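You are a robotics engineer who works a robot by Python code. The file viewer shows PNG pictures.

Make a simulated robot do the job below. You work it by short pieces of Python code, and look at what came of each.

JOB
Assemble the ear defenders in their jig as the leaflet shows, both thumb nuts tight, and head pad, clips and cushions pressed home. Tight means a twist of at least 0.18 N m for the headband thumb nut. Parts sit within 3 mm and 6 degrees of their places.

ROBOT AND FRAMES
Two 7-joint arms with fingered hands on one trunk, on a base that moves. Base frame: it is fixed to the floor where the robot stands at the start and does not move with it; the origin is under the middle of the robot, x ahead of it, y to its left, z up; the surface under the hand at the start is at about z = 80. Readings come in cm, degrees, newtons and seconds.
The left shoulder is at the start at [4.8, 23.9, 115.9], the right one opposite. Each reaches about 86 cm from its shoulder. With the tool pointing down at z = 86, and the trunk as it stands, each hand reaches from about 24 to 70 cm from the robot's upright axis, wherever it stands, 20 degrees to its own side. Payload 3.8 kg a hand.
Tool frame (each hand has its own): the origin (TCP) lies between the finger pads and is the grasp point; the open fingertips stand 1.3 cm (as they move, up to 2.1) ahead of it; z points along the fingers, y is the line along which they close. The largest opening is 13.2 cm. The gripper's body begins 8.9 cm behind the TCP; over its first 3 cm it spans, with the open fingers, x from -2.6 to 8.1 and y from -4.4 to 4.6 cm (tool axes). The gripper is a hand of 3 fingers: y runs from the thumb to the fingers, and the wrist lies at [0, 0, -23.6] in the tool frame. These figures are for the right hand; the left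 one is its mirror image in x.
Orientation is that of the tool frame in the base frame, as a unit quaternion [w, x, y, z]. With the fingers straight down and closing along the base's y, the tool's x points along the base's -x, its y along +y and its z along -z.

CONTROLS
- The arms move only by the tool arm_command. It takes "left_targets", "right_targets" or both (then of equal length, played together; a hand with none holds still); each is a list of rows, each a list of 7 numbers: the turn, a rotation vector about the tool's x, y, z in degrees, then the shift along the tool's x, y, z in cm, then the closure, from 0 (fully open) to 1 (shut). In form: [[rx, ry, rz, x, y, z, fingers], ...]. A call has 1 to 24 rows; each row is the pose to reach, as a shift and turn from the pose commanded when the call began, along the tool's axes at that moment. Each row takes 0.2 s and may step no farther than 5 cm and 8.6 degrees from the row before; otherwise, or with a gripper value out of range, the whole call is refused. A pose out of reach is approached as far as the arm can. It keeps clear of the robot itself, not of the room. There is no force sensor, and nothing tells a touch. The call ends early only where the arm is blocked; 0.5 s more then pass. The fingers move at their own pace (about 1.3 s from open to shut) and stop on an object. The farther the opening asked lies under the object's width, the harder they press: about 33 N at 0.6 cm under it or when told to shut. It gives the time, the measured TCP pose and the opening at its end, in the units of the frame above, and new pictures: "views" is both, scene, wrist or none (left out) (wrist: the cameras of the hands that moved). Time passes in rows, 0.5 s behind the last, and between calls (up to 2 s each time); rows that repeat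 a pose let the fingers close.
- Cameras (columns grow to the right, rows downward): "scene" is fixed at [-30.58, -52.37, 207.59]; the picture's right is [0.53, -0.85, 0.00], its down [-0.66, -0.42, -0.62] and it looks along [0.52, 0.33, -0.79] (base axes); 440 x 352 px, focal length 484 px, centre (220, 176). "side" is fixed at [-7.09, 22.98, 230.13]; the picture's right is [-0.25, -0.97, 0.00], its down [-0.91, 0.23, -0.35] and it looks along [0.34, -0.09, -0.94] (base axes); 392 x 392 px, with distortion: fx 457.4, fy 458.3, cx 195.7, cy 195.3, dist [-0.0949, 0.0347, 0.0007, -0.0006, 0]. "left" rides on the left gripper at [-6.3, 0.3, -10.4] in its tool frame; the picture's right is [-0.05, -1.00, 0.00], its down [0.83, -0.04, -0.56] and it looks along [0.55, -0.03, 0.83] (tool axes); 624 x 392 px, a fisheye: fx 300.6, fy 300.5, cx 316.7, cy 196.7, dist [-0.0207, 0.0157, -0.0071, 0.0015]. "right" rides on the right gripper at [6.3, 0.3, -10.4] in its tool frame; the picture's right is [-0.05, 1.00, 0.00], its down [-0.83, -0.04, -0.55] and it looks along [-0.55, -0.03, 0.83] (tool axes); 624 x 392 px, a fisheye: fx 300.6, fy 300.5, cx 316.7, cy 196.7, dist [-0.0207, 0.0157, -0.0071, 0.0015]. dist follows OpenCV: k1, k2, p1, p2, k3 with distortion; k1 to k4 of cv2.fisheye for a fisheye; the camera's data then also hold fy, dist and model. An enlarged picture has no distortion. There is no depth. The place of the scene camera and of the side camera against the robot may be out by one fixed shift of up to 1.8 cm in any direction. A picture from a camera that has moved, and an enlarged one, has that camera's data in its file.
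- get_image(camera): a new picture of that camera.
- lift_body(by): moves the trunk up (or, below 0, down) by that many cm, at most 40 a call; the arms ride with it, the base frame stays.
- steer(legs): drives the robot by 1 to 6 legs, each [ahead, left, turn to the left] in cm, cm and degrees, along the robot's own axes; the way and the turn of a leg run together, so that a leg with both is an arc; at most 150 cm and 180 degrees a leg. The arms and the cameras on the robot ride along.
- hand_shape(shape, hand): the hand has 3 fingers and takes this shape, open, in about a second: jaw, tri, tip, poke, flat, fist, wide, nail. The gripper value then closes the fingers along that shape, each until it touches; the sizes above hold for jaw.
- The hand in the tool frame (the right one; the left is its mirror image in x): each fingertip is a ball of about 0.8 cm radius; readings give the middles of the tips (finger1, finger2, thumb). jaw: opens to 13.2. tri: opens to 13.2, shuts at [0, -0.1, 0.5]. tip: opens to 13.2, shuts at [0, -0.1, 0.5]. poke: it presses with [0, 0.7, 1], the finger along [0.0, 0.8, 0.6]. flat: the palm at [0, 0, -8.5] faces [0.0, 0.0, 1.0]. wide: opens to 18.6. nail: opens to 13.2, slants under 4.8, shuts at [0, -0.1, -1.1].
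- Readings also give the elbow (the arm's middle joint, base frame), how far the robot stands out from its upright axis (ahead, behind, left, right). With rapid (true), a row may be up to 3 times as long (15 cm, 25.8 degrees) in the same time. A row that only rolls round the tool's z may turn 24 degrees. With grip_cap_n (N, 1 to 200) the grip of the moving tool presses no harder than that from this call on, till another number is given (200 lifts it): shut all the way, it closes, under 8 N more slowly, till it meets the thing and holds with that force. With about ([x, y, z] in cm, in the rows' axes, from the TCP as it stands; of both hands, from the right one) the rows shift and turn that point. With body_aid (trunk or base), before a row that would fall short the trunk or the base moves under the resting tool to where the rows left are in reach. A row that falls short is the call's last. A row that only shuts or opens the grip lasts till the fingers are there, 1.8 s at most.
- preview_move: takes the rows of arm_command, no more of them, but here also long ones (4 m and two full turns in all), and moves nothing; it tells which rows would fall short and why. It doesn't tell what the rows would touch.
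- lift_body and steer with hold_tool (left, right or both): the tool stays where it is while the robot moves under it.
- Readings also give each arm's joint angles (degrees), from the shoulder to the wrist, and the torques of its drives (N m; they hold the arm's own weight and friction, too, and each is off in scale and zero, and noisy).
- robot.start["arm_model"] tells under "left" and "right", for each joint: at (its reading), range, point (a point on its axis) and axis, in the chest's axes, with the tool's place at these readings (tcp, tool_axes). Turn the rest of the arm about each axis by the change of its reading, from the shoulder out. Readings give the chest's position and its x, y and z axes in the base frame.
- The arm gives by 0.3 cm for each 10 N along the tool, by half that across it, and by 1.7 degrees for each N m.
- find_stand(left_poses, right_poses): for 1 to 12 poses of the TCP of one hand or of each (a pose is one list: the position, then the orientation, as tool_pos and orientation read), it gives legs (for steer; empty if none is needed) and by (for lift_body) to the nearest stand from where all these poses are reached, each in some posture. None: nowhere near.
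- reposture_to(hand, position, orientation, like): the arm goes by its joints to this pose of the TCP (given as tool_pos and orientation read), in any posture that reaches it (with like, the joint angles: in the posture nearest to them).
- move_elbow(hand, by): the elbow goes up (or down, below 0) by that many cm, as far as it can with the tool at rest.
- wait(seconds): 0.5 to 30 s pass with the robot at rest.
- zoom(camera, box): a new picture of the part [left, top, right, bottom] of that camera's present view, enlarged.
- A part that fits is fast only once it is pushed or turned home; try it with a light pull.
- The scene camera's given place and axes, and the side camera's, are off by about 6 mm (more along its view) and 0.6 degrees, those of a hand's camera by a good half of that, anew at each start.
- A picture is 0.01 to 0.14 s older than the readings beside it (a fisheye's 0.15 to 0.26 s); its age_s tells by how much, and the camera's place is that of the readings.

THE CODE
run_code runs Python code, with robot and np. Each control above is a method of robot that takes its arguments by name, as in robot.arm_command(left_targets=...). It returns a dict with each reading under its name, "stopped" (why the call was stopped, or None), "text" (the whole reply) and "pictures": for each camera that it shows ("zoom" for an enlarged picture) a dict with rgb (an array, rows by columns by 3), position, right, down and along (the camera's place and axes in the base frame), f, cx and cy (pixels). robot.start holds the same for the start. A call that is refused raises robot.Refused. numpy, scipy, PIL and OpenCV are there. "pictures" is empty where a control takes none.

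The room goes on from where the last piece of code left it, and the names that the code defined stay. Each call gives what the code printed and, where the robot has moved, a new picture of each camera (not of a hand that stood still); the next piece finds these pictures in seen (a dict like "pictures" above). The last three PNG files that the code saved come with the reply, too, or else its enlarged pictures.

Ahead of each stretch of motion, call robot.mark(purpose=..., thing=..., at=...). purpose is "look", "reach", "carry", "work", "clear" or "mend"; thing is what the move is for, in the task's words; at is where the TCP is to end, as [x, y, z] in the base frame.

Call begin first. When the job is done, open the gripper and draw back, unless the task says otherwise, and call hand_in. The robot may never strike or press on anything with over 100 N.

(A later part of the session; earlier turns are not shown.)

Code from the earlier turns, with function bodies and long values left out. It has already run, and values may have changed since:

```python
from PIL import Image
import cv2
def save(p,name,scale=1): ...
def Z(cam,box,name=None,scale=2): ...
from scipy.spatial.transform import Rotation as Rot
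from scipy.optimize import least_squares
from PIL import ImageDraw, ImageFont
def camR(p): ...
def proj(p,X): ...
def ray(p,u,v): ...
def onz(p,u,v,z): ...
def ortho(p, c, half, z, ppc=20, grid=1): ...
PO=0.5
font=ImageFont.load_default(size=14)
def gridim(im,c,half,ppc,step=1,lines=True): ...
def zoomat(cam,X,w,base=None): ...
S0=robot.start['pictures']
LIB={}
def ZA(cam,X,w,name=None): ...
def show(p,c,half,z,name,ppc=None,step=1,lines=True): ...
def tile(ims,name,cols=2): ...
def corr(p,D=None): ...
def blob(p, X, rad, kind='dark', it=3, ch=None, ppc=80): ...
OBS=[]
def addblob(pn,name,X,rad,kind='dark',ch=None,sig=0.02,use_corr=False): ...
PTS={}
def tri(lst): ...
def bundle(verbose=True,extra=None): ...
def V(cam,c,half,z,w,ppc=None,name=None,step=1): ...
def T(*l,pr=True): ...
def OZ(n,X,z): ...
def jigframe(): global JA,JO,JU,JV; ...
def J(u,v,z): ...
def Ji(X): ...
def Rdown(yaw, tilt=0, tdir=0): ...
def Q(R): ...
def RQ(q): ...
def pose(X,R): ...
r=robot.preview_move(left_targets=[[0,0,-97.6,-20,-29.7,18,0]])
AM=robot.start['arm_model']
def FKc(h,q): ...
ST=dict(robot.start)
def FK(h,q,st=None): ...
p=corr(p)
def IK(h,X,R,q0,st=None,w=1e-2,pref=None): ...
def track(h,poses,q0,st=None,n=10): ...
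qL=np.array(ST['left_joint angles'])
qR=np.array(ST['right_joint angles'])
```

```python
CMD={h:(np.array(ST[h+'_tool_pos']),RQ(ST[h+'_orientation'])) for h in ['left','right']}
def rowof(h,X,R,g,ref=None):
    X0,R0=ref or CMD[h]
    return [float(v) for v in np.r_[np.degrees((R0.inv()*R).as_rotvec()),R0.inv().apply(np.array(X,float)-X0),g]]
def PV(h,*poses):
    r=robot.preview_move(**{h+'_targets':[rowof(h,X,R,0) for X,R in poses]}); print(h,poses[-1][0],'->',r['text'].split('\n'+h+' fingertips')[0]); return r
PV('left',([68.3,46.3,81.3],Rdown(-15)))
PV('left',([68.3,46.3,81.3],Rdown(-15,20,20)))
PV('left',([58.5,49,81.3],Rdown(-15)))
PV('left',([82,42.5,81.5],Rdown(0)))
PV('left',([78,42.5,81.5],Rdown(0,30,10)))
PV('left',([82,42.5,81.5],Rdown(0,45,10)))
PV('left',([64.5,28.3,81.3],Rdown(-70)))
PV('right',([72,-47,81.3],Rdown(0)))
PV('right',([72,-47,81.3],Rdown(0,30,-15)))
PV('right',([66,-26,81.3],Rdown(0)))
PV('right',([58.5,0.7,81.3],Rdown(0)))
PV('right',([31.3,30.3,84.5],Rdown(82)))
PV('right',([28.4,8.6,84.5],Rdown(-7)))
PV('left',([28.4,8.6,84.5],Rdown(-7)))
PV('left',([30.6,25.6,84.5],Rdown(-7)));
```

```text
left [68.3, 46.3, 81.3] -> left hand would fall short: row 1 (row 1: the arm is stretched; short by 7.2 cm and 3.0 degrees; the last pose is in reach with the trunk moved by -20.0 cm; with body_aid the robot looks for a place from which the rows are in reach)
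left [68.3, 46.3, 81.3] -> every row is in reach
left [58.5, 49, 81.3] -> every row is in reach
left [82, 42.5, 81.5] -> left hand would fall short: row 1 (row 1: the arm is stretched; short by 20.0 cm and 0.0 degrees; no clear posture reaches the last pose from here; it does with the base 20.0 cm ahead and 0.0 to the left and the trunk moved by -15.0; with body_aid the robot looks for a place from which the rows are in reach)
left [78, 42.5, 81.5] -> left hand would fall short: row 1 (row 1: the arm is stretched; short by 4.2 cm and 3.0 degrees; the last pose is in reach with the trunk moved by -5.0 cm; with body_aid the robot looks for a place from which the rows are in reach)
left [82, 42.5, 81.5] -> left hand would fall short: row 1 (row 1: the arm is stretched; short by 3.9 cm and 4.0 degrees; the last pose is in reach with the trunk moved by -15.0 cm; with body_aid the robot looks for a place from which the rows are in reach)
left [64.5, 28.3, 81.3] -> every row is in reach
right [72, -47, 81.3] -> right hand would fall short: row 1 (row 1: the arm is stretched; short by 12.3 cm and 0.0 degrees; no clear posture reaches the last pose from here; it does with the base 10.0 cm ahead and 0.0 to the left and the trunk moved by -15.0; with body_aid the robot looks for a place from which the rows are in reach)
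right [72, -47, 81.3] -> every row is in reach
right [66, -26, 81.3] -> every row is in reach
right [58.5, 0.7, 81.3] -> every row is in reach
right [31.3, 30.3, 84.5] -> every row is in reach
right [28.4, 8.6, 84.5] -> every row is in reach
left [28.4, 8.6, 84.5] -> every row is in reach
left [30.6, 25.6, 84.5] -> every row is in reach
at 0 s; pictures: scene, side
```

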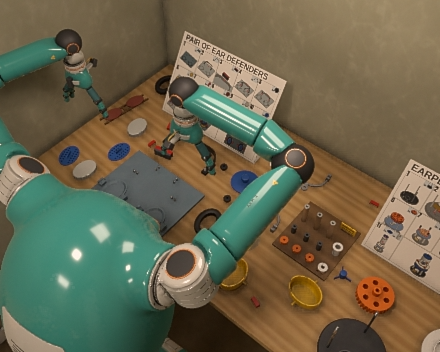

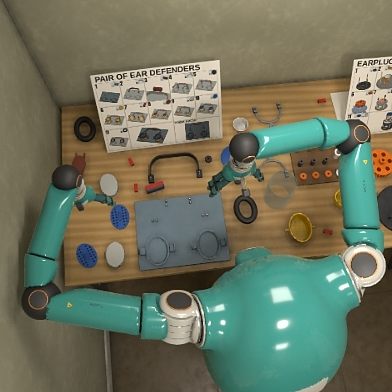

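```python
def TP(*l):
    lst=[(corr(S0[c]),uv) for c,uv in l]; X=tri(lst); print(X,np.round([np.linalg.norm(np.cross(X-p['position'],ray(p,*uv))) for p,uv in lst],2)); return X
print('leaflet top L,R; bottom L,R')
TP(('side',(90,75.5)),('scene',(184.5,31))); TP(('side',(219.5,59.5)),('scene',(288,82)))
TP(('side',(107.5,153)),('scene',(160,104))); TP(('side',(222.5,139.5)),('right',(292,247)))
print('tube top centre'); TP(('side',(281.5,183.5)),('right',(143,134)))
print('tube base',onz(corr(S0['side']),275.5,197,80))
print('leaflet 2'); TP(('scene',(409,158)),('side',(352.5,58.5)))
from scipy.spatial.transform import Slerp
GR={'left':0.0,'right':0.0}
def gw(w): return float(np.clip(1-w/13.2,0,1))
def plan(h,wps,ease=True):
    # wps: (X,R|None,g|None,v,r): v cm/row on the way to it, r rounding at it
    X0,R0=CMD[h]; Xs=[X0];Rs=[R0];gs=[];vs=[];rs=[0];g=GR[h]
    for w in wps:
        w=list(w)+[None]*(5-len(w)); Xs.append(np.array(w[0],float) if w[0] is not None else Xs[-1]); Rs.append(w[1] if w[1] is not None else Rs[-1])
        g=g if w[2] is None else w[2]; gs.append(g); vs.append(w[3] or 4.4); rs.append(3 if w[4] is None else w[4])
    n=len(wps); Xs=np.array(Xs); L=np.linalg.norm(np.diff(Xs,axis=0),axis=1)
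    s=np.linspace(0,n,200*n+1); k=np.minimum(s.astype(int),n-1); t=s-k
    P=Xs[k]+(Xs[k+1]-Xs[k])*t[:,None]
    for i in range(1,n):
        r=min(rs[i],0.49*L[i-1],0.49*L[i])
        if r<1e-3: continue
        a=r/L[i-1]; b=r/L[i]; A=Xs[i]+(Xs[i-1]-Xs[i])*a; B=Xs[i]+(Xs[i+1]-Xs[i])*b
        m=(s>i-a)&(s<i+b); tt=np.where(s[m]<i,0.5*(s[m]-(i-a))/a,0.5+0.5*(s[m]-i)/b)[:,None]
        P[m]=(1-tt)**2*A+2*tt*(1-tt)*Xs[i]+tt**2*B
    sl=Slerp(np.arange(n+1),Rot.concatenate(Rs)); RR=sl(s)
    dP=np.linalg.norm(np.diff(P,axis=0),axis=1); dA=np.degrees((RR[:-1].inv()*RR[1:]).magnitude())
    c=np.r_[0,np.cumsum(np.maximum(dP/np.array(vs)[k[:-1]],dA/8.3)+1e-9)]
    tot=c[-1]
    if ease and tot>1.5:
        N=int(np.ceil(tot+0.9)); w=np.ones(N); w[0]=0.6; w[-1]=0.5
    else: N=max(1,int(np.ceil(tot-1e-3))); w=np.ones(N)
    cc=np.cumsum(w)/w.sum()*tot; ss=np.interp(cc,c,s); ss[-1]=n
    out=[]
    for x in ss:
        out.append((np.array([np.interp(x,s,P[:,j]) for j in range(3)]),sl(x),gs[min(int(np.ceil(x-1e-9))-1,n-1)]))
    return out
LOG=[]
def upd(r,pr=True,hands=('left','right')):
    global ST
    ST={**ST,**{k:v for k,v in r.items() if k not in('pictures','text')}}
    if r.get('stopped'): print('STOPPED:',r['stopped'])
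    if pr:
        for h in hands: rep(h)
def meas(h): return np.array(ST[h+'_tool_pos']),RQ(ST[h+'_orientation'])
def rep(h):
    X,R=meas(h); Xc,Rc=CMD[h]
    print(f"t={ST['t']} {h} at {X} d={X-Xc} dR={np.degrees((R*Rc.inv()).as_rotvec())} w={ST[h+'_gripper_width']} elbow={ST[h+'_elbow']} v={Ji(ST[h+'_elbow'])[1]:.1f}\n   q={ST[h+'_joint angles']} tq={ST[h+'_joint torques']}\n   tips={ST[h+'_fingertips']}")
def play(rows,pr=True,**kw):
    # rows: {hand:[(X,R,g)..]}
    N=max(len(v) for v in rows.values()); rows={h:v+[v[-1]]*(N-len(v)) for h,v in rows.items()}
    nc=int(np.ceil(N/24)); per=int(np.ceil(N/nc))
    for i in range(0,N,per):
        a={h+'_targets':[rowof(h,*x) for x in v[i:i+per]] for h,v in rows.items()}
        r=robot.arm_command(**a,**kw); LOG.append(r['text'])
        for h,v in rows.items(): x=v[i:i+per][-1]; CMD[h]=(x[0].copy(),x[1]); GR[h]=x[2]
        upd(r,False)
        if r.get('stopped') or 'short' in r['text']:
            print(r['text']); break
    if pr:
        for h in rows: rep(h)
    return r
def check(h,rows):
    n=len(rows); idx=list(range(n)) if n<=24 else list(np.linspace(0,n-1,24).round().astype(int))
    r=robot.preview_move(**{h+'_targets':[rowof(h,*rows[i]) for i in idx]}); t=r['text'].split('\n'+h+' fingertips')[0]
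    print(n,'rows;',t); return 'every row' in t
def go(h,*wps,chk=True,ease=True,**kw):
    rows=plan(h,wps,ease)
    if chk and not check(h,rows): raise Exception('not in reach')
    return play({h:rows},**kw)
def grip(h,g,**kw): return play({h:[(CMD[h][0],CMD[h][1],g)]},**kw)
def mark(p,t,at): robot.mark(purpose=p,thing=t,at=[float(v) for v in at])
HB=np.array([54.995,13.705,0])+8.27*JU; print(HB)
rows=plan('left',[([52,29,100],Rdown(41),gw(4),None,10),(HB+[0,0,89],Rdown(90+JA))]); 
for x in rows: print(x[0],np.round(x[1].as_euler('zyx',degrees=True)),x[2])
check('left',rows)
```

```text
leaflet top L,R; bottom L,R
[ 85.297  33.602 106.562] [0.11 0.11]
[ 81.377  -8.583 105.826] [0.01 0.01]
[68.566 34.787 84.483] [0.36 0.36]
[64.6   -6.397 81.534] [0.13 0.13]
tube top centre
[ 38.839 -18.121  93.352] [0.09 0.09]
tube base [ 39.118 -18.476  80.   ]
leaflet 2
[ 70.683 -51.233 106.465] [0.21 0.21]
[63.193 12.614  0.   ]
[ 44.37   41.033 100.439] [175.   0. 180.] 0.696969696969697
[ 46.121  38.272 100.339] [167.   0. 180.] 0.696969696969697
[ 47.872  35.511 100.237] [159.   0. 180.] 0.696969696969697
[49.606 32.797 99.962] [150.   0. 180.] 0.696969696969697
[51.312 30.165 99.381] [142.   0. 180.] 0.696969696969697
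[53.393 27.01  98.233] [134.   0. 180.] 0.696969696969697
[55.623 23.697 96.434] [ 126.    0. -180.] 0.696969696969697
[57.786 20.529 94.313] [ 118.    0. -180.] 0.696969696969697
[59.949 17.363 92.188] [110.   0. 180.] 0.696969696969697
[62.112 14.197 90.063] [ 102.    0. -180.] 0.696969696969697
[63.193 12.614 89.   ] [  98.    0. -180.] 0.696969696969697
11 rows; every row is in reach
at 0 s; pictures: scene, side
```

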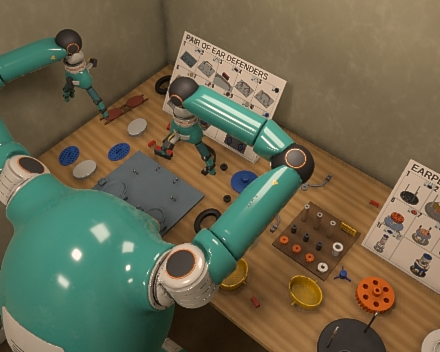

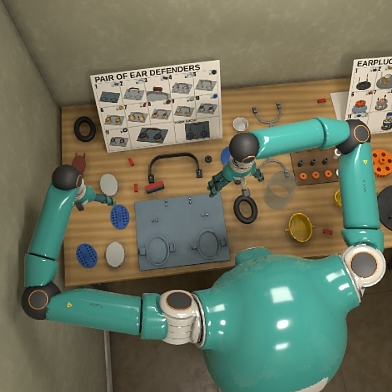

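```python
mark('reach','headband',HB+[0,0,81.85])
play({'left':rows})
p=ZA('left',[58,10,81],330,'l1_wide'); save(p,'a.png',1.5)
```

```text
t=2.7 left at [63.07 12.64 88.74] d=[-0.123  0.026 -0.26 ] dR=[0.41  0.054 0.198] w=4.02 elbow=[36.84, 26.88, 111.69] v=10.6
   q=[91.7, 29.2, -58.7, 46.9, -105.3, 92.5, 27.1] tq=[18.03, 4.72, 4.49, 0.8, -0.07, -0.08, -0.17]
   tips=[[-1.19, 2.77, 0.56], [1.2, 2.75, 0.52], [0.03, -2.95, 0.38]]
at 3 s; pictures: scene, left, side, a.png
```

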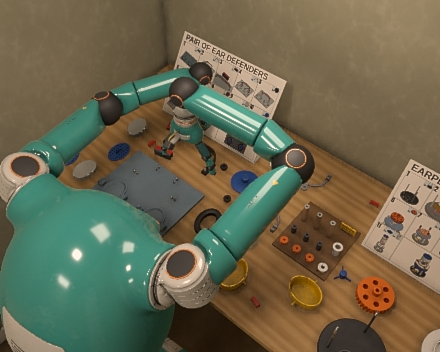

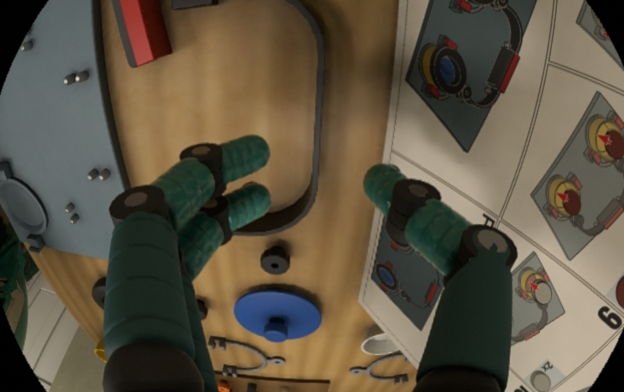

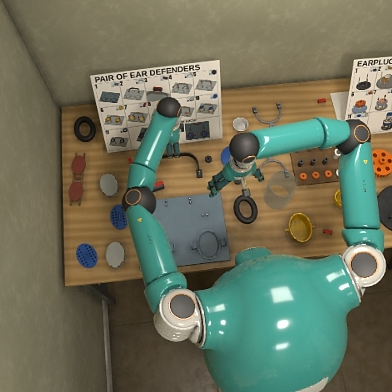

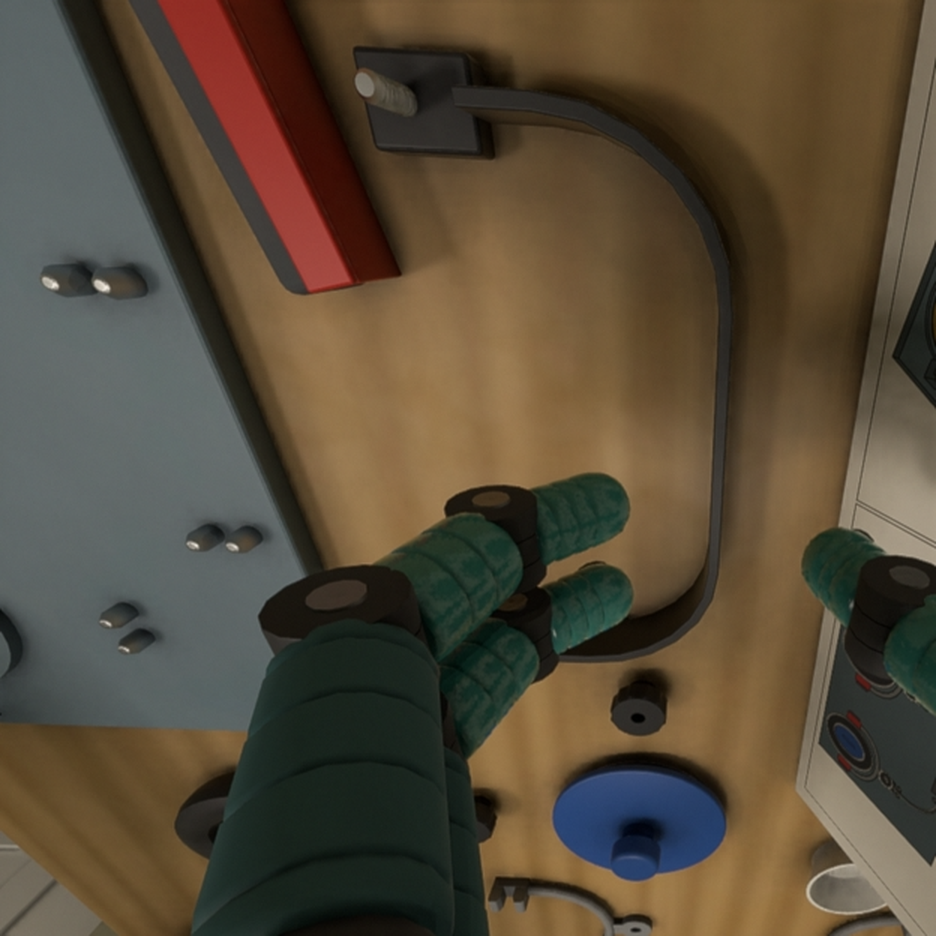

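```python
def auto(cam,names,w=None,tag=None,kinds=None,rad=None,showit=True,sig=0.03,add=True):
    # zoom round the named points, find them, add the observations
    global NV
    NV+=1; pn=tag or f'{cam}_v{NV}'
    base=robot.get_image(camera=cam)['pictures'][cam]; base['cam']=cam
    uv=np.array([proj(corr(base),PTS[n]) for n in names]); c=(uv.min(0)+uv.max(0))/2; H,W=base['rgb'].shape[:2]
    w=w or max(np.ptp(uv,axis=0).max()+36,70); w=min(w,H)
    l=float(np.clip(c[0]-w/2,0,W-w)); t=float(np.clip(c[1]-w/2,0,H-w))
    p=robot.zoom(camera=cam,box=[l,t,l+w,t+w])['pictures']['zoom']; p['cam']=cam; LIB[pn]=p; ims=[]
    for n in names:
        kind,r,ch=('bright',0.33,None) if n.startswith(('pin','stud')) else ('dark',0.48,2) if n.startswith('g') else ('dark',0.6,None)
        u,X=blob(corr(p),PTS[n],r,kind,it=5,ch=ch)
        if add: OBS.append((pn,n,u,sig))
        print(n,(X-PTS[n])[:2],end='; ')
        I=Image.fromarray(ortho(corr(p),X,0.9,X[2],100)); d=ImageDraw.Draw(I); d.line([(80,90),(100,90)],fill='red'); d.line([(90,80),(90,100)],fill='red'); d.text((2,2),n,font=font,fill='yellow'); ims.append(I)
    print(); return ims
NV=0
for nm,l in {'studL':[('side_pad',(56.5,22.17,82)),('left_pad',(56.33,21.53,82))],'studR':[('side_hb',(54.28,5.1,82)),('right_hb',(54.5,5.4,82))]}.items():
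    PTS[nm]=T(*l)
    for pn,X in l: OBS.append((pn,nm,proj(corr(LIB[pn]),np.array(X,float)),0.04))
ims=auto('left',['pin0','pin1'])+auto('left',['pin2','pin3','pin6','pin7'])+auto('left',['n1'])+auto('left',['studL'])
tile(ims,'a.png',4)
```

```text
[56.125 22.18  82.869] err [0.004 0.004]
[53.865  5.231 82.966] err [0.011 0.011]
pin0 [-0.099 -0.026]; pin1 [-0.104 -0.03 ]; 
pin2 [-0.073 -0.07 ]; pin3 [-0.06  -0.072]; pin6 [ 0.018 -0.06 ]; pin7 [ 0.027 -0.059]; 
n1 [ 0.07  -0.027]; 
studL [-0.043 -0.151];
at 3 s; pictures: a.png
```

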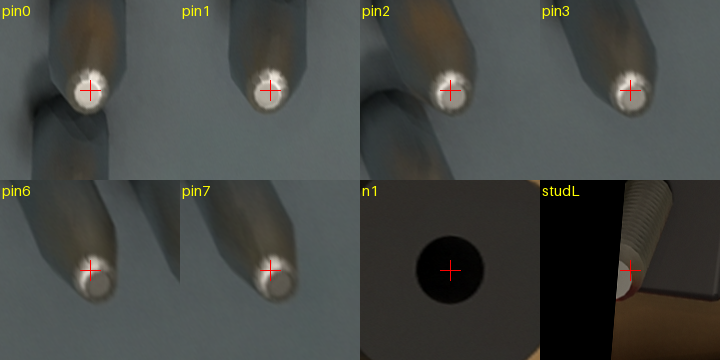

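```python
OBS=[o for o in OBS if not(o[0].startswith('left_v') and o[1] in('studL','pin6','pin7'))]
OBS=[(o[0],o[1],o[2],0.07 if o[1].startswith('pin') else o[3]) for o in OBS]
bundle()
def tool2w(h,X): P,R=meas(h); return P+R.apply(X)
def w2tool(h,X): P,R=meas(h); return R.inv().apply(np.array(X)-P)
def sphere_outline(p,C,r,n=60):
    d=C-p['position']; L=np.linalg.norm(d); d/=L; a=np.cross(d,[0.3,0.5,1]); a/=np.linalg.norm(a); b=np.cross(d,a)
    t=np.linspace(0,2*np.pi,n)[:,None]; return C-d*r*r/L+r*np.sqrt(1-r*r/L/L)*(np.cos(t)*a+np.sin(t)*b)
def overlay(p,curves,scale=1.5,col='red'):
    I=Image.fromarray(p['rgb']); I=I.resize((int(I.width*scale),int(I.height*scale)),Image.BICUBIC); d=ImageDraw.Draw(I)
    for c in curves:
        uv=proj(p,np.array(c,float))*scale
        if uv.ndim==1: d.line([(uv[0]-5,uv[1]),(uv[0]+5,uv[1])],fill=col); d.line([(uv[0],uv[1]-5),(uv[0],uv[1]+5)],fill=col)
        else: d.line([tuple(x) for x in uv],fill=col,width=1)
    return I
p=ZA('left',tool2w('left',[0,0,0.5]),200,'l1_tips'); q=corr(p)
overlay(q,[sphere_outline(q,tool2w('left',t),0.8) for t in ST['left_fingertips']],2).save('a.png')
```

```text
side [ 0.191 -0.06   0.474 -0.172  0.16  -0.093] +- [0.468 0.553 0.437 0.206 0.174 0.151]
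scene [ 0.416 -0.314  0.605 -0.099  0.293 -0.037] +- [0.434 0.459 0.513 0.176 0.14  0.145]
right [-0.064 -0.132 -0.067 -0.036  0.062 -0.293] +- [0.152 0.163 0.161 0.166 0.132 0.154]
left [-0.124 -0.121 -0.142 -0.057  0.064  0.227] +- [0.098 0.13  0.163 0.196 0.14  0.138]
rms 0.01166228573699002 worst [('side_pins', 'pin7', np.float64(0.04)), ('side_pins', 'pin6', np.float64(0.039)), ('right_pins', 'pin6', np.float64(0.035)), ('right_pins', 'pin7', np.float64(0.034))]
sd pin0 [0.104 0.104 0.214]
at 3 s; pictures: a.png
```

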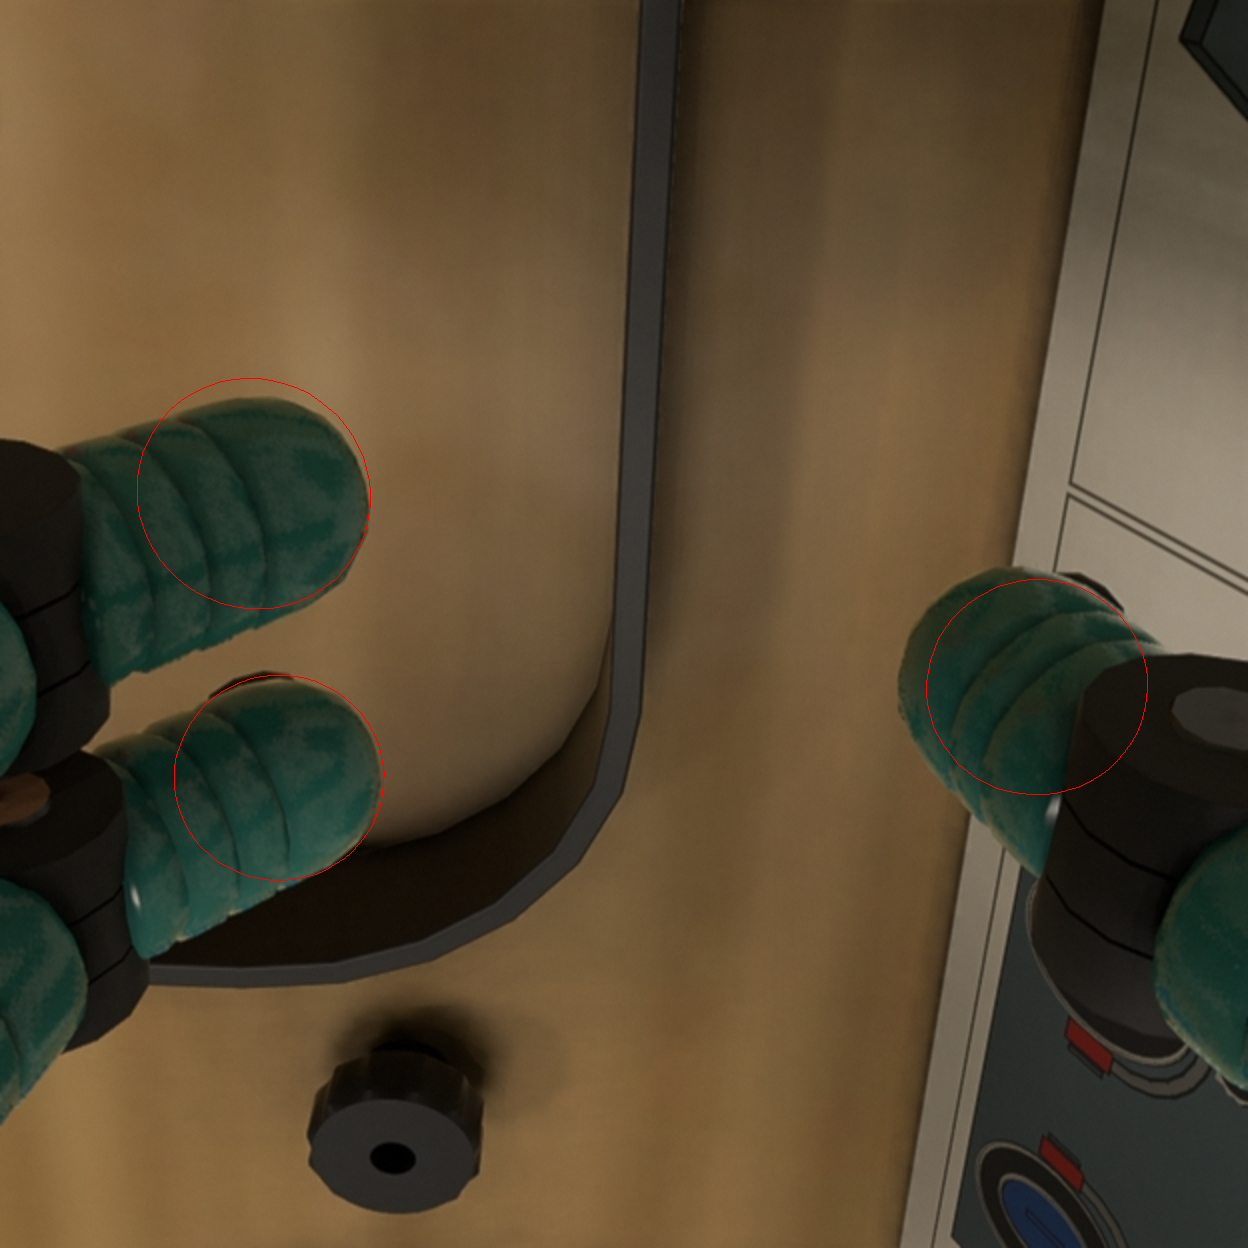

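```python
jigframe(); print(JO,JA,PTS['studL'],PTS['studR'],PTS['n1'],PTS['n2'],PTS['g1_0'])
def ortho2(p,O,yaw,half,z,ppc=40):
    hx,hy=(half,half) if np.isscalar(half) else half
    H=int(2*hx*ppc); W=int(2*hy*ppc); jj,ii=np.meshgrid(np.arange(W),np.arange(H)); a=np.radians(yaw)
    u=hx-(ii+.5)/ppc; v=hy-(jj+.5)/ppc
    X=np.stack([O[0]+u*np.cos(a)-v*np.sin(a),O[1]+u*np.sin(a)+v*np.cos(a),np.full(ii.shape,z)],-1)
    uv=proj(p,X).astype(np.float32); return cv2.remap(p['rgb'],uv[...,0]-PO,uv[...,1]-PO,cv2.INTER_CUBIC)
def showF(p,O,yaw,half,z,ppc=40,step=1,lab=(0,0),gain=1):
    im=ortho2(corr(p),O,yaw,half,z,ppc)
    if gain!=1: im=(255*(im/255.)**(1/gain)).astype(np.uint8)
    return gridim(im,lab,half,ppc,step)
def showJ(p,u,v,half,z,ppc=40,step=1,gain=1): return showF(p,J(u,v,0),JA,half,z,ppc,step,(u,v),gain)
HS=(PTS['studL']+PTS['studR'])/2; HS[2]=0; dv=PTS['studL']-PTS['studR']; HA=-np.degrees(np.arctan2(dv[0],dv[1])); print(HS,HA,np.linalg.norm(dv[:2]))
tile([showF(LIB[n],HS+4*JU,HA,(5.5,11),82.13,45,1,(4,0),1.5) for n in ['l1_wide','side_hb']],'a.png',1)
```

```text
[39.62  15.771  0.   ] -7.558416343897035 [56.134 22.197 82.901] [53.908  5.244 82.966] [58.506  0.717 81.648] [47.874 -7.12  81.703] [48.645 36.702 80.235]
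[55.021 13.721  0.   ] -7.482840296968519 17.098622145570822
at 3 s; pictures: a.png
```

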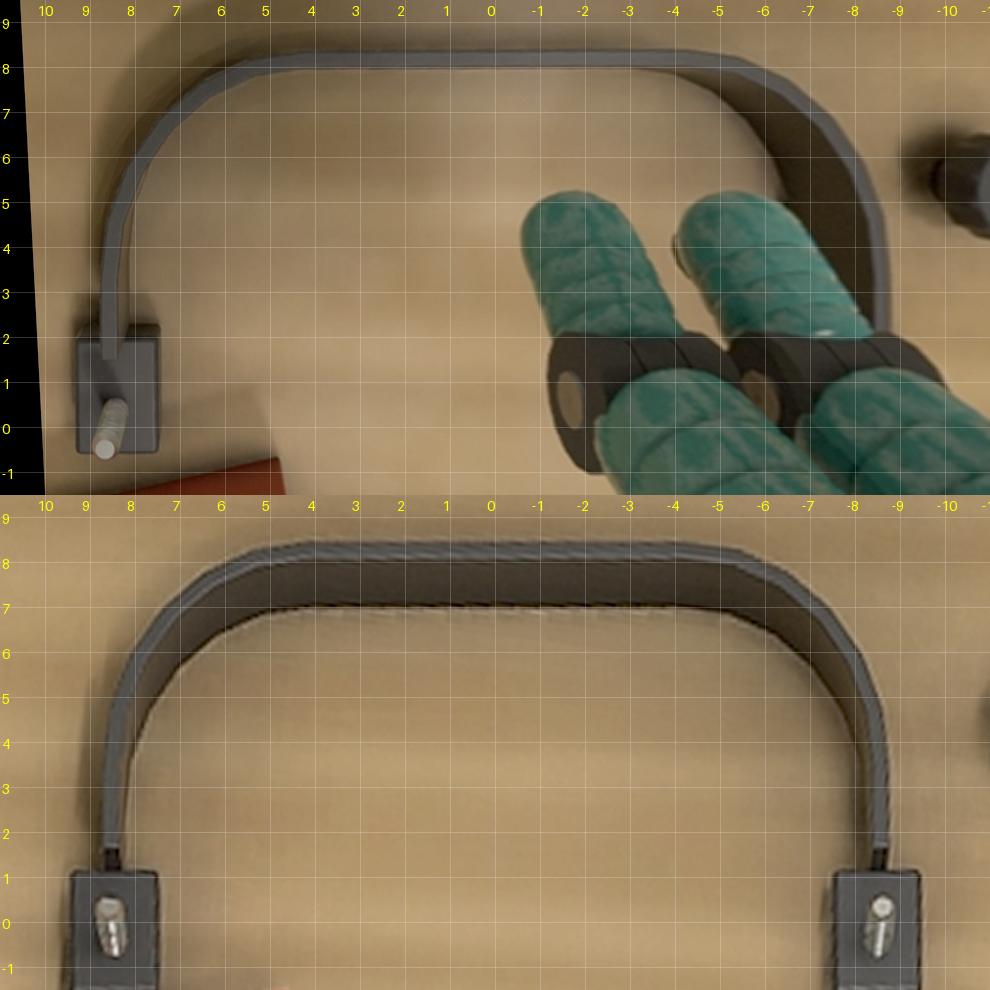

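```python
def sync(h): CMD[h]=meas(h)
def Zv(z): return np.array([0,0,z])
sync('left')
HB=HS+8.2*JU; RH=Rdown(90+HA)
rows=plan('left',[(HB+Zv(81.9),RH,gw(4),3)]); rows+=[(rows[-1][0],RH,1.0)]
play({'left':rows})
p=ZA('left',tool2w('left',[0,0,0.5]),300,'l2'); save(p,'a.png',1.5)
```

```text
t=6.0 left at [63.34 12.57 81.93] d=[ 0.19  -0.072  0.03 ] dR=[-0.399  0.107 -0.221] w=0.29 elbow=[36.34, 25.54, 108.84] v=9.3
   q=[87.5, 25.3, -60.4, 40.6, -106.6, 85.2, 23.6] tq=[17.78, 4.52, 4.24, 1.09, 0.05, 0.05, -0.19]
   tips=[[-1.2, 0.95, 0.4], [1.15, 0.97, 0.41], [0.0, -0.43, 0.29]]
at 6 s; pictures: scene, left, side, a.png
```

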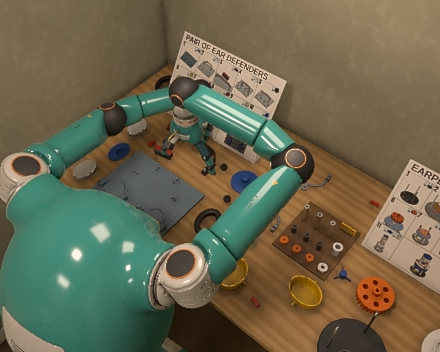

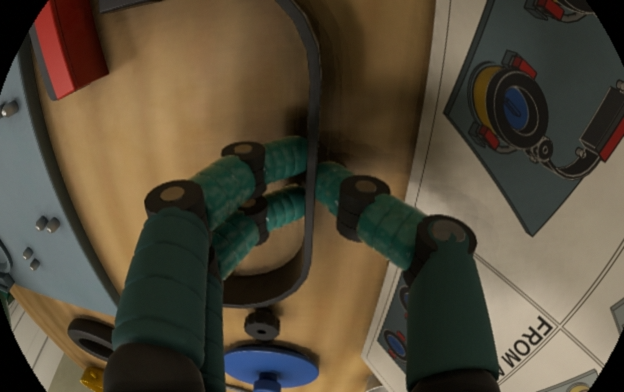

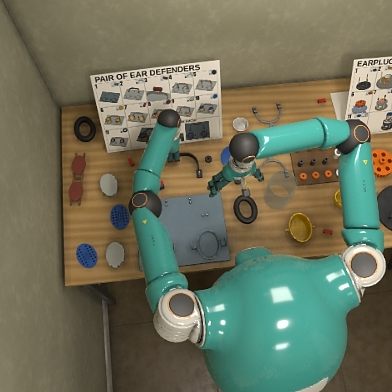

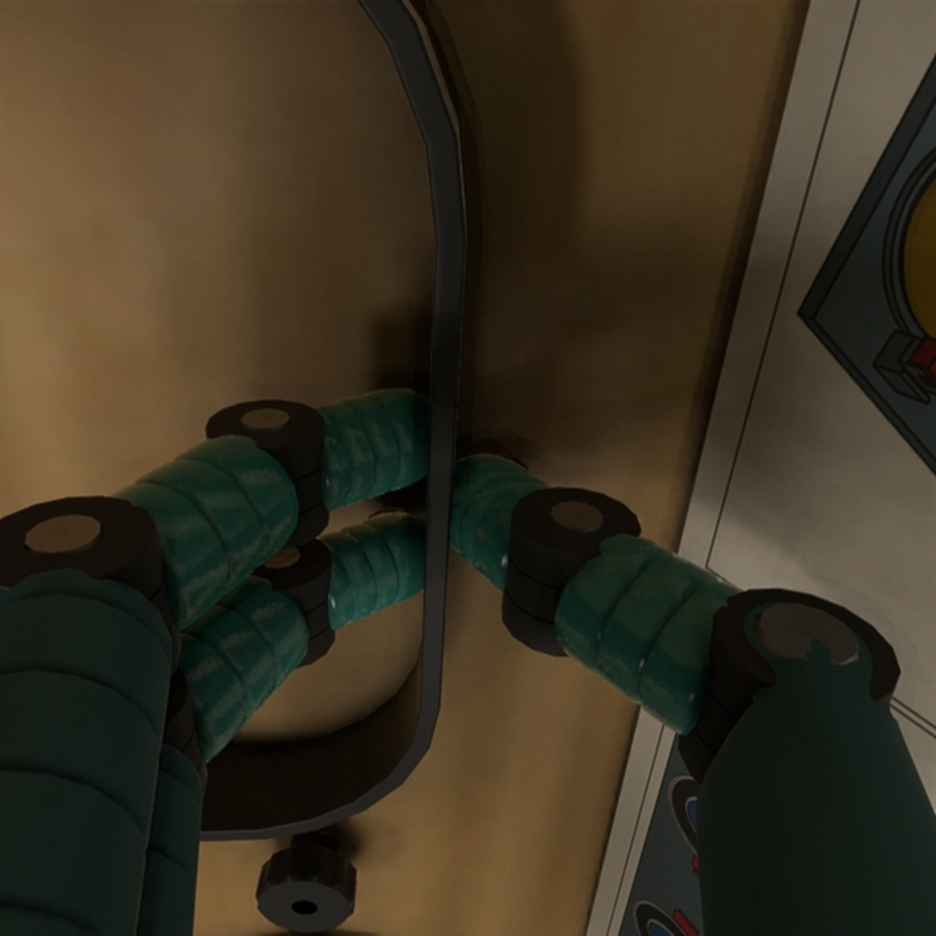

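```python
TC={}
for h in ['left','right']:
    p=S0[h]; R=RQ(robot.start[h+'_orientation']); TC[h]=(R.inv().apply(p['position']-np.array(robot.start[h+'_tool_pos'])),R.inv()*Rot.from_matrix(camR(p))); print(TC[h][0],TC[h][1].as_matrix().T)
def toolof(p):
    t,Rc=TC[p['cam']]; R=Rot.from_matrix(camR(p))*Rc.inv(); return p['position']-R.apply(t),R
def now(h):
    p=robot.get_image(camera=h)['pictures'][h]; p['cam']=h; return toolof(p)
for n in ['l1_wide','left_v1','l1_tips','l2']:
    X,R=toolof(LIB[n]); print(n,X,np.degrees((R*RH.inv()).as_rotvec()))
X,R=now('left'); print(X,np.degrees((R*RH.inv()).as_rotvec()),HB)
print(robot.get_image(camera='left')['text'])
ZA('left',HS+4*JU+Zv(82),392,'l2w'); ZA('right',HS+4*JU+Zv(82),170,'r2'); ZA('side',HS+4*JU+Zv(82),80,'s2')
tile([showF(LIB[n],HS+4*JU,HA,(5.5,11),82.13,40,1,(4,0),1.5) for n in ['l2w','r2','s2']],'a.png',1)
```

```text
[ -6.24    0.25  -10.221] [[-0.053 -0.999  0.001]
 [ 0.831 -0.045 -0.555]
 [ 0.554 -0.028  0.832]]
[  6.39    0.207 -10.19 ] [[-0.052  0.999 -0.001]
 [-0.831 -0.044 -0.555]
 [-0.554 -0.029  0.832]]
l1_wide [63.066 12.625 88.86 ] [ 0.361 -0.069 -0.012]
left_v1 [63.066 12.625 88.86 ] [ 0.361 -0.069 -0.012]
l1_tips [63.066 12.625 88.86 ] [ 0.361 -0.069 -0.012]
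l2 [63.115 12.62  82.084] [-0.408  0.014 -0.159]
[63.115 12.62  82.084] [-0.408  0.014 -0.159] [63.15  12.642  0.   ]
taken
at 6 s; pictures: a.png
```

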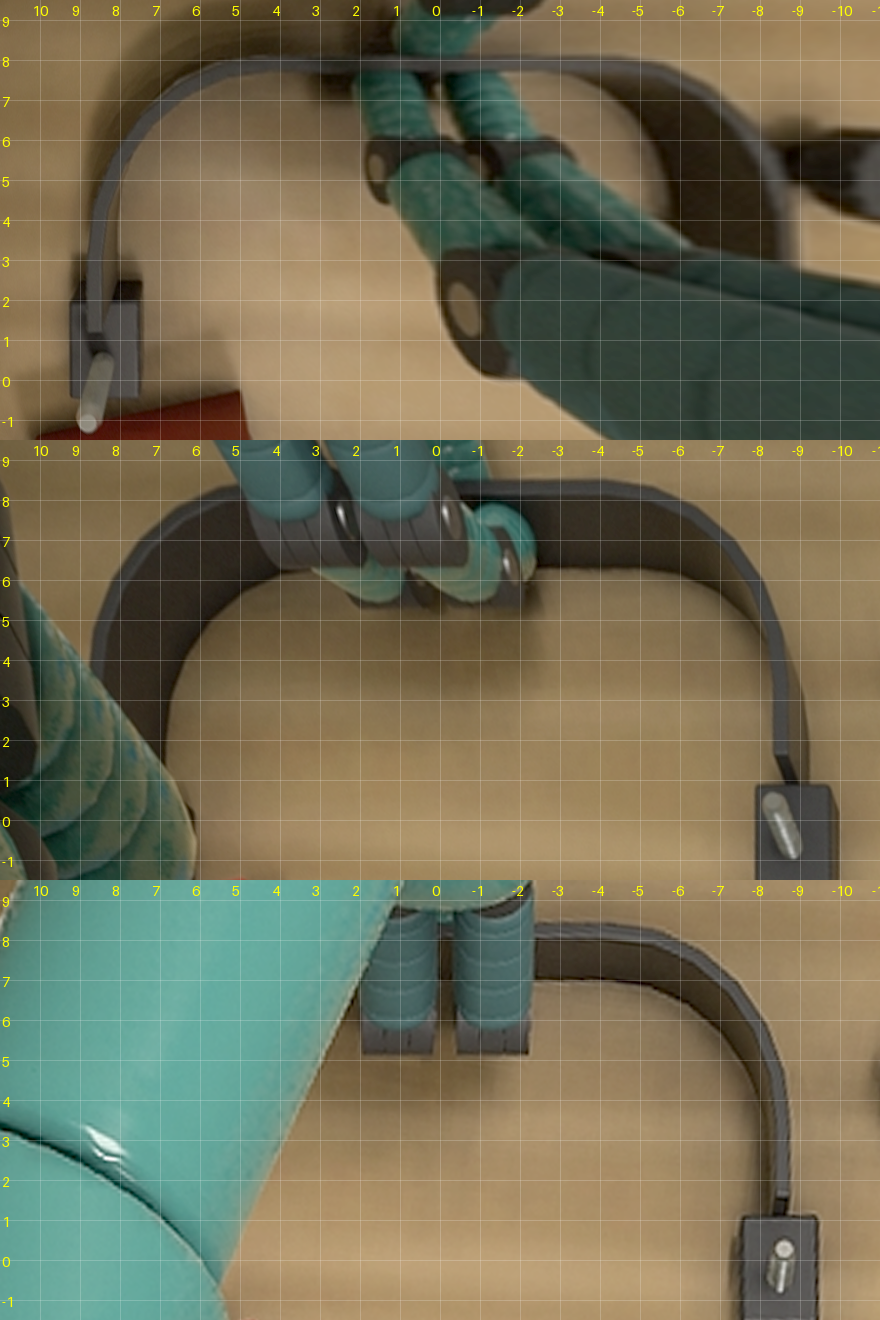

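```python
ims=auto('left',['pin2','pin3'],add=False)+auto('left',['n1'],add=False)+auto('left',['pin1'],add=False)
tile(ims,'a.png',4)
for k in range(3):
    p=robot.get_image(camera='left')['pictures']['left']; print(p['position'],p['along'],p['right'])
print(seen['left']['position'],seen['left']['along'])
print(LOG[-1])
print(FK('left',ST['left_joint angles'])[0])
r=robot.preview_move(left_targets=[[0,0,0,0,0,0,1]]); print(r['text'])
print([tool2w('left',t) for t in ST['left_fingertips']])
```

```text
pin2 [ 0.17  -0.598]; pin3 [ 0.108 -0.565]; 
n1 [-0.301  0.02 ]; 
pin1 [-0.395  0.123]; 
[63.7  18.91 92.26] [-0.046 -0.559 -0.828] [ 0.997 -0.081 -0.001]
[63.7  18.91 92.26] [-0.046 -0.559 -0.828] [ 0.997 -0.081 -0.001]
[63.7  18.91 92.26] [-0.046 -0.559 -0.828] [ 0.997 -0.081 -0.001]
[63.7  18.91 92.26] [-0.046 -0.559 -0.828]
t: 6.0
left_tool_pos: [63.34, 12.57, 81.93]
left_orientation: [-0.003, -0.658, 0.753, -0.002]
left_gripper_width: 0.29
left_shape: jaw
left_fingertips: [[-1.2, 0.95, 0.4], [1.15, 0.97, 0.41], [0.0, -0.43, 0.29]]
left_joint angles: [87.5, 25.3, -60.4, 40.6, -106.6, 85.2, 23.6]
left_joint torques: [17.78, 4.52, 4.24, 1.09, 0.05, 0.05, -0.19]
left_elbow: [36.34, 25.54, 108.84]
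right_tool_pos: [37.18, -0.85, 107.68]
right_orientation: [0.0, 0.001, 1.0, 0.0]
right_gripper_width: 13.15
right_shape: jaw
right_fingertips: [[1.16, 7.45, 0.53], [-1.2, 7.34, 0.6], [0.0, -7.46, 0.36]]
right_joint angles: [112.3, 41.7, -62.6, 107.3, 107.0, -99.8, 2.9]
right_joint torques: [15.45, 4.35, 4.1, -0.37, 0.14, 0.04, -0.05]
right_elbow: [35.78, -29.93, 125.08]
left joints allow a turn about the tool's z of: [190.0, -150.0]
trunk travel left (down, up): [-45.2, 3.0]
robot x, y, heading: [0.22, 0.05, 0.1]
stands out: [68.7, 28.0, 32.9, 36.0]
chest position: [0.7, -0.05, 115.81]
chest axes: [[0.9674, 0.0, -0.2534], [0.0, 1.0, 0.0], [0.2534, 0.0, 0.9674]]
[63.263 12.473 82.13 ]
every row is in reach
left fingertips at the last pose, as now bent (base frame): [[62.6, 13.9, 81.6], [62.3, 11.5, 81.6], [63.8, 12.5, 81.7]]
[array([62.559, 13.884, 81.522]), array([62.224, 11.558, 81.529]), array([63.766, 12.51 , 81.64 ])]
at 6 s; pictures: scene, side, a.png
```

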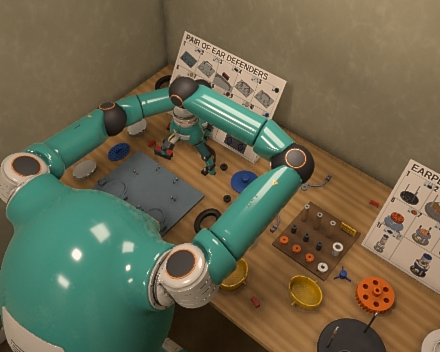

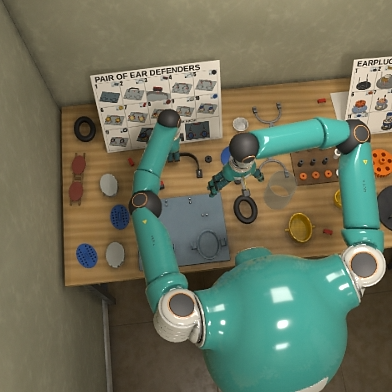

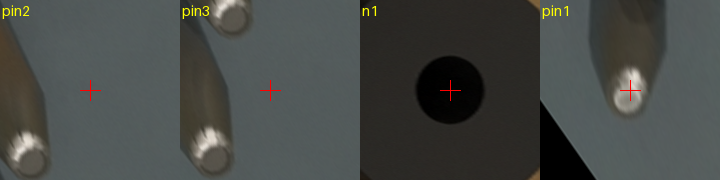

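```python
import time
X0=CMD['left'][0].copy(); D=J(5.806,0,0)-HB
mark('carry','headband',X0+D+Zv(1))
go('left',(X0+Zv(5.5),None,None,2.5,2),(X0+D+Zv(5.5),None,None,4,2),(X0+D+Zv(2.7),None,None,2))
ZA('left',J(2,0,82),392,'l3w'); ZA('right',J(2,0,82),190,'r3'); ZA('side',J(2,0,82),80,'s3'); ZA('scene',J(2,0,82),90,'c3')
tile([Image.fromarray(LIB[n]['rgb']).resize((780,int(780*LIB[n]['rgb'].shape[0]/LIB[n]['rgb'].shape[1]))) for n in ['l3w','r3','s3','c3']],'a.png',2)
```

```text
9 rows; every row is in reach
t=8.3 left at [45.48 15.11 84.69] d=[0.104 0.103 0.09 ] dR=[-0.323  0.021 -0.135] w=0.28 elbow=[30.9, 41.23, 107.04] v=24.1
   q=[71.9, 50.8, -56.6, 105.1, -105.7, 93.8, 58.0] tq=[13.61, 5.03, 6.87, 1.4, 0.13, 0.05, -0.17]
   tips=[[-1.2, 0.95, 0.4], [1.15, 0.97, 0.41], [0.0, -0.43, 0.29]]
at 8 s; pictures: scene, left, side, a.png
```

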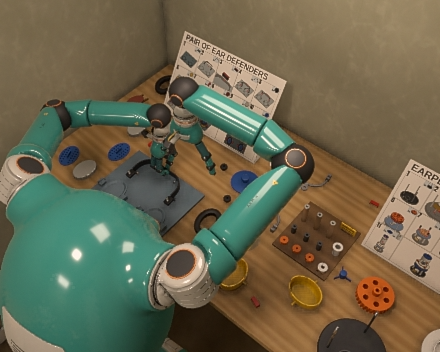

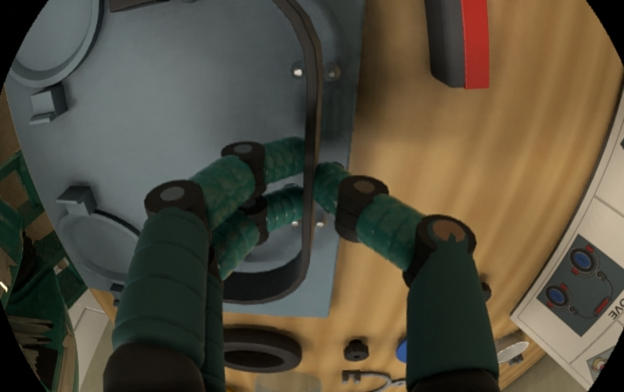

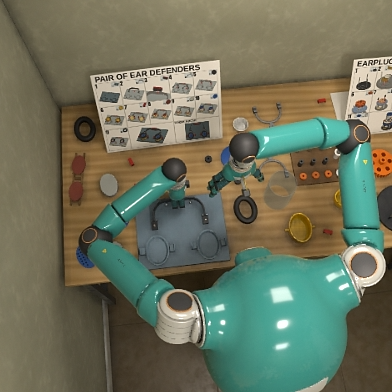

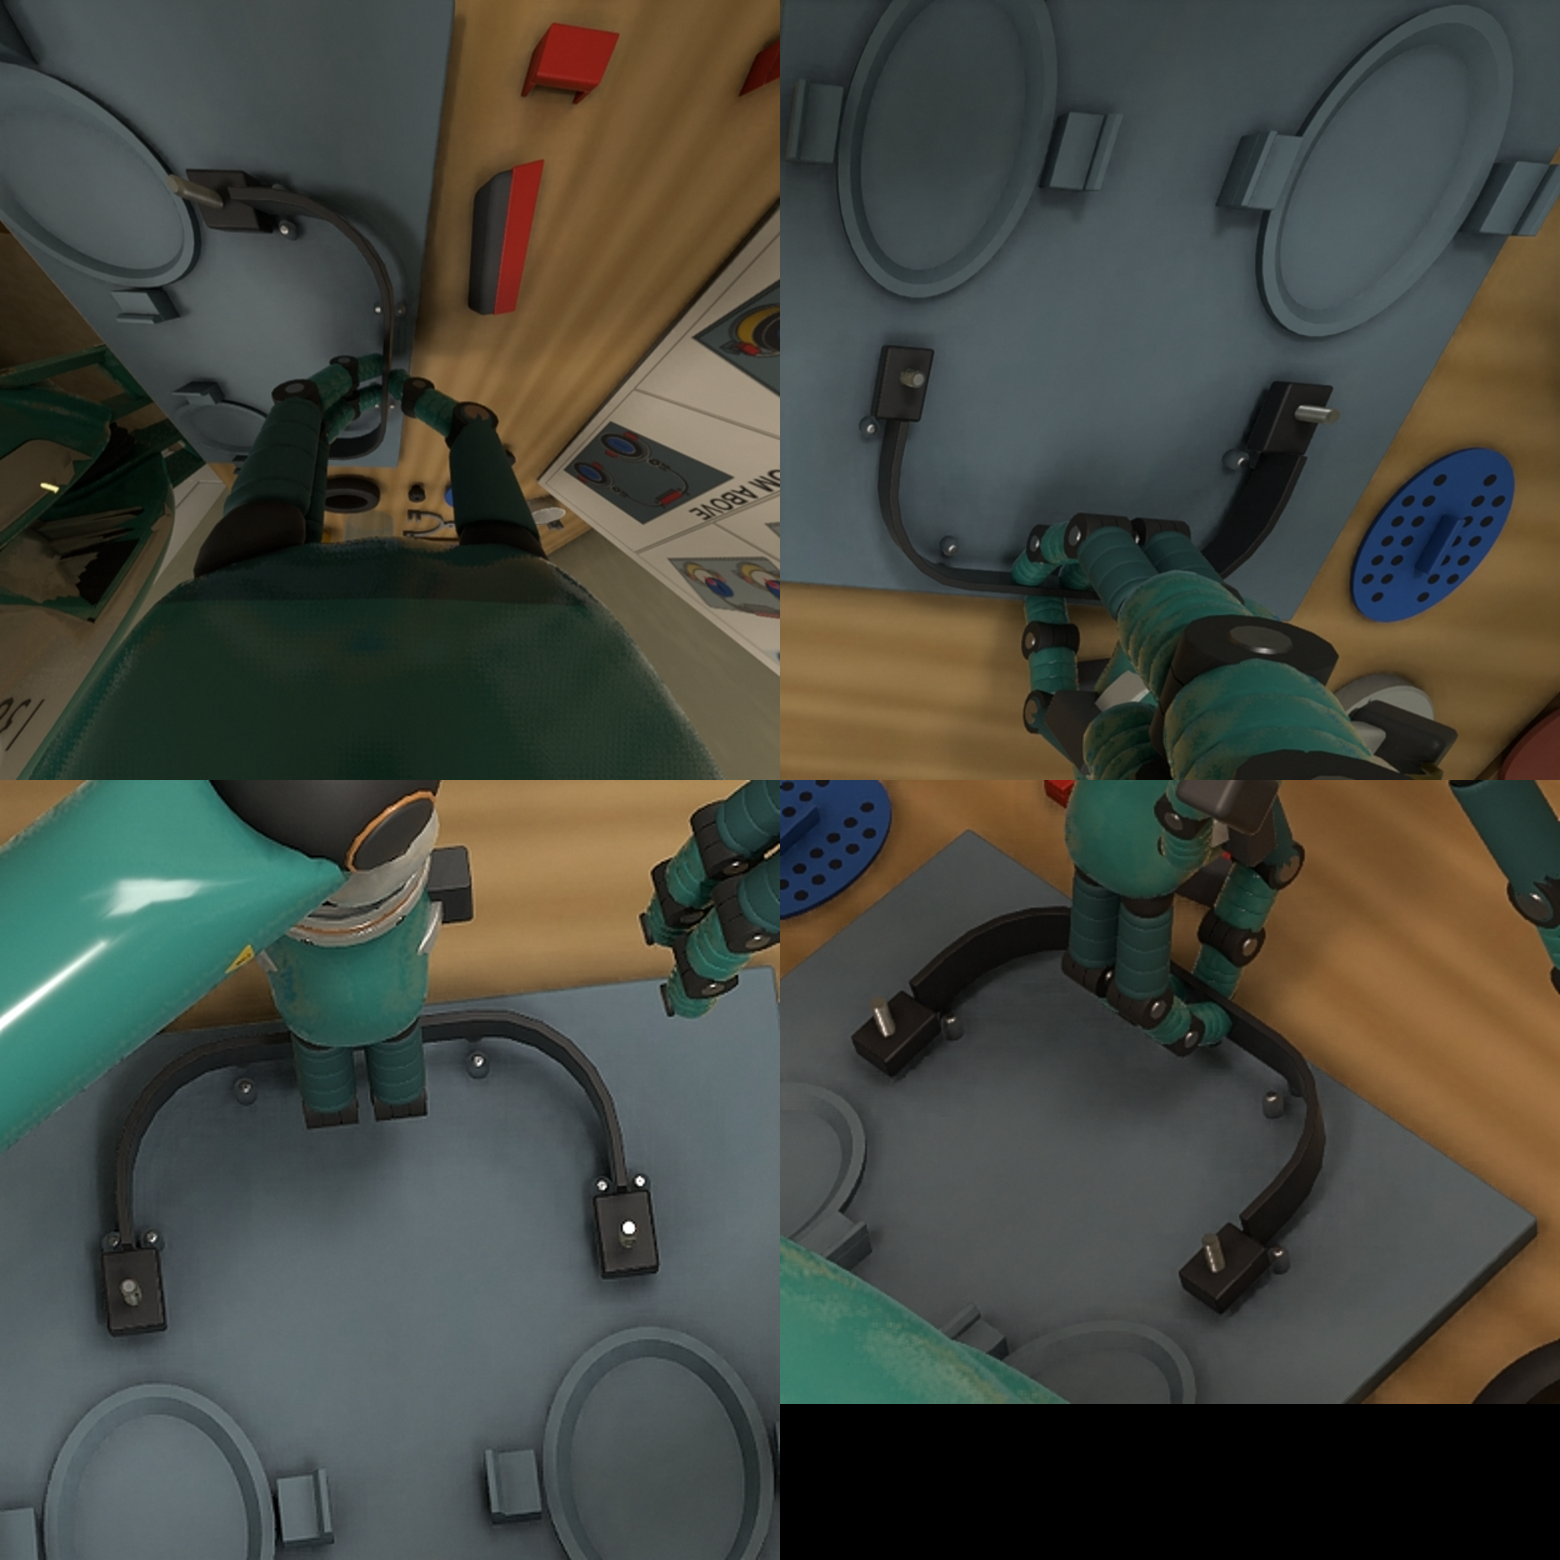

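```python
ims=[]
for v,t in [(8.53,'L'),(-8.53,'R')]:
    for cam,w in [('side',65),('scene',73),('right',66)]:
        p=ZA(cam,J(-1.5,v,82.5),w,cam+'_h3'+t); ims.append(showJ(p,-1.5,v,(3.5,3),82.5,85,1,1.5))
tile(ims,'a.png',3)
```

```text
at 8 s; pictures: a.png
```

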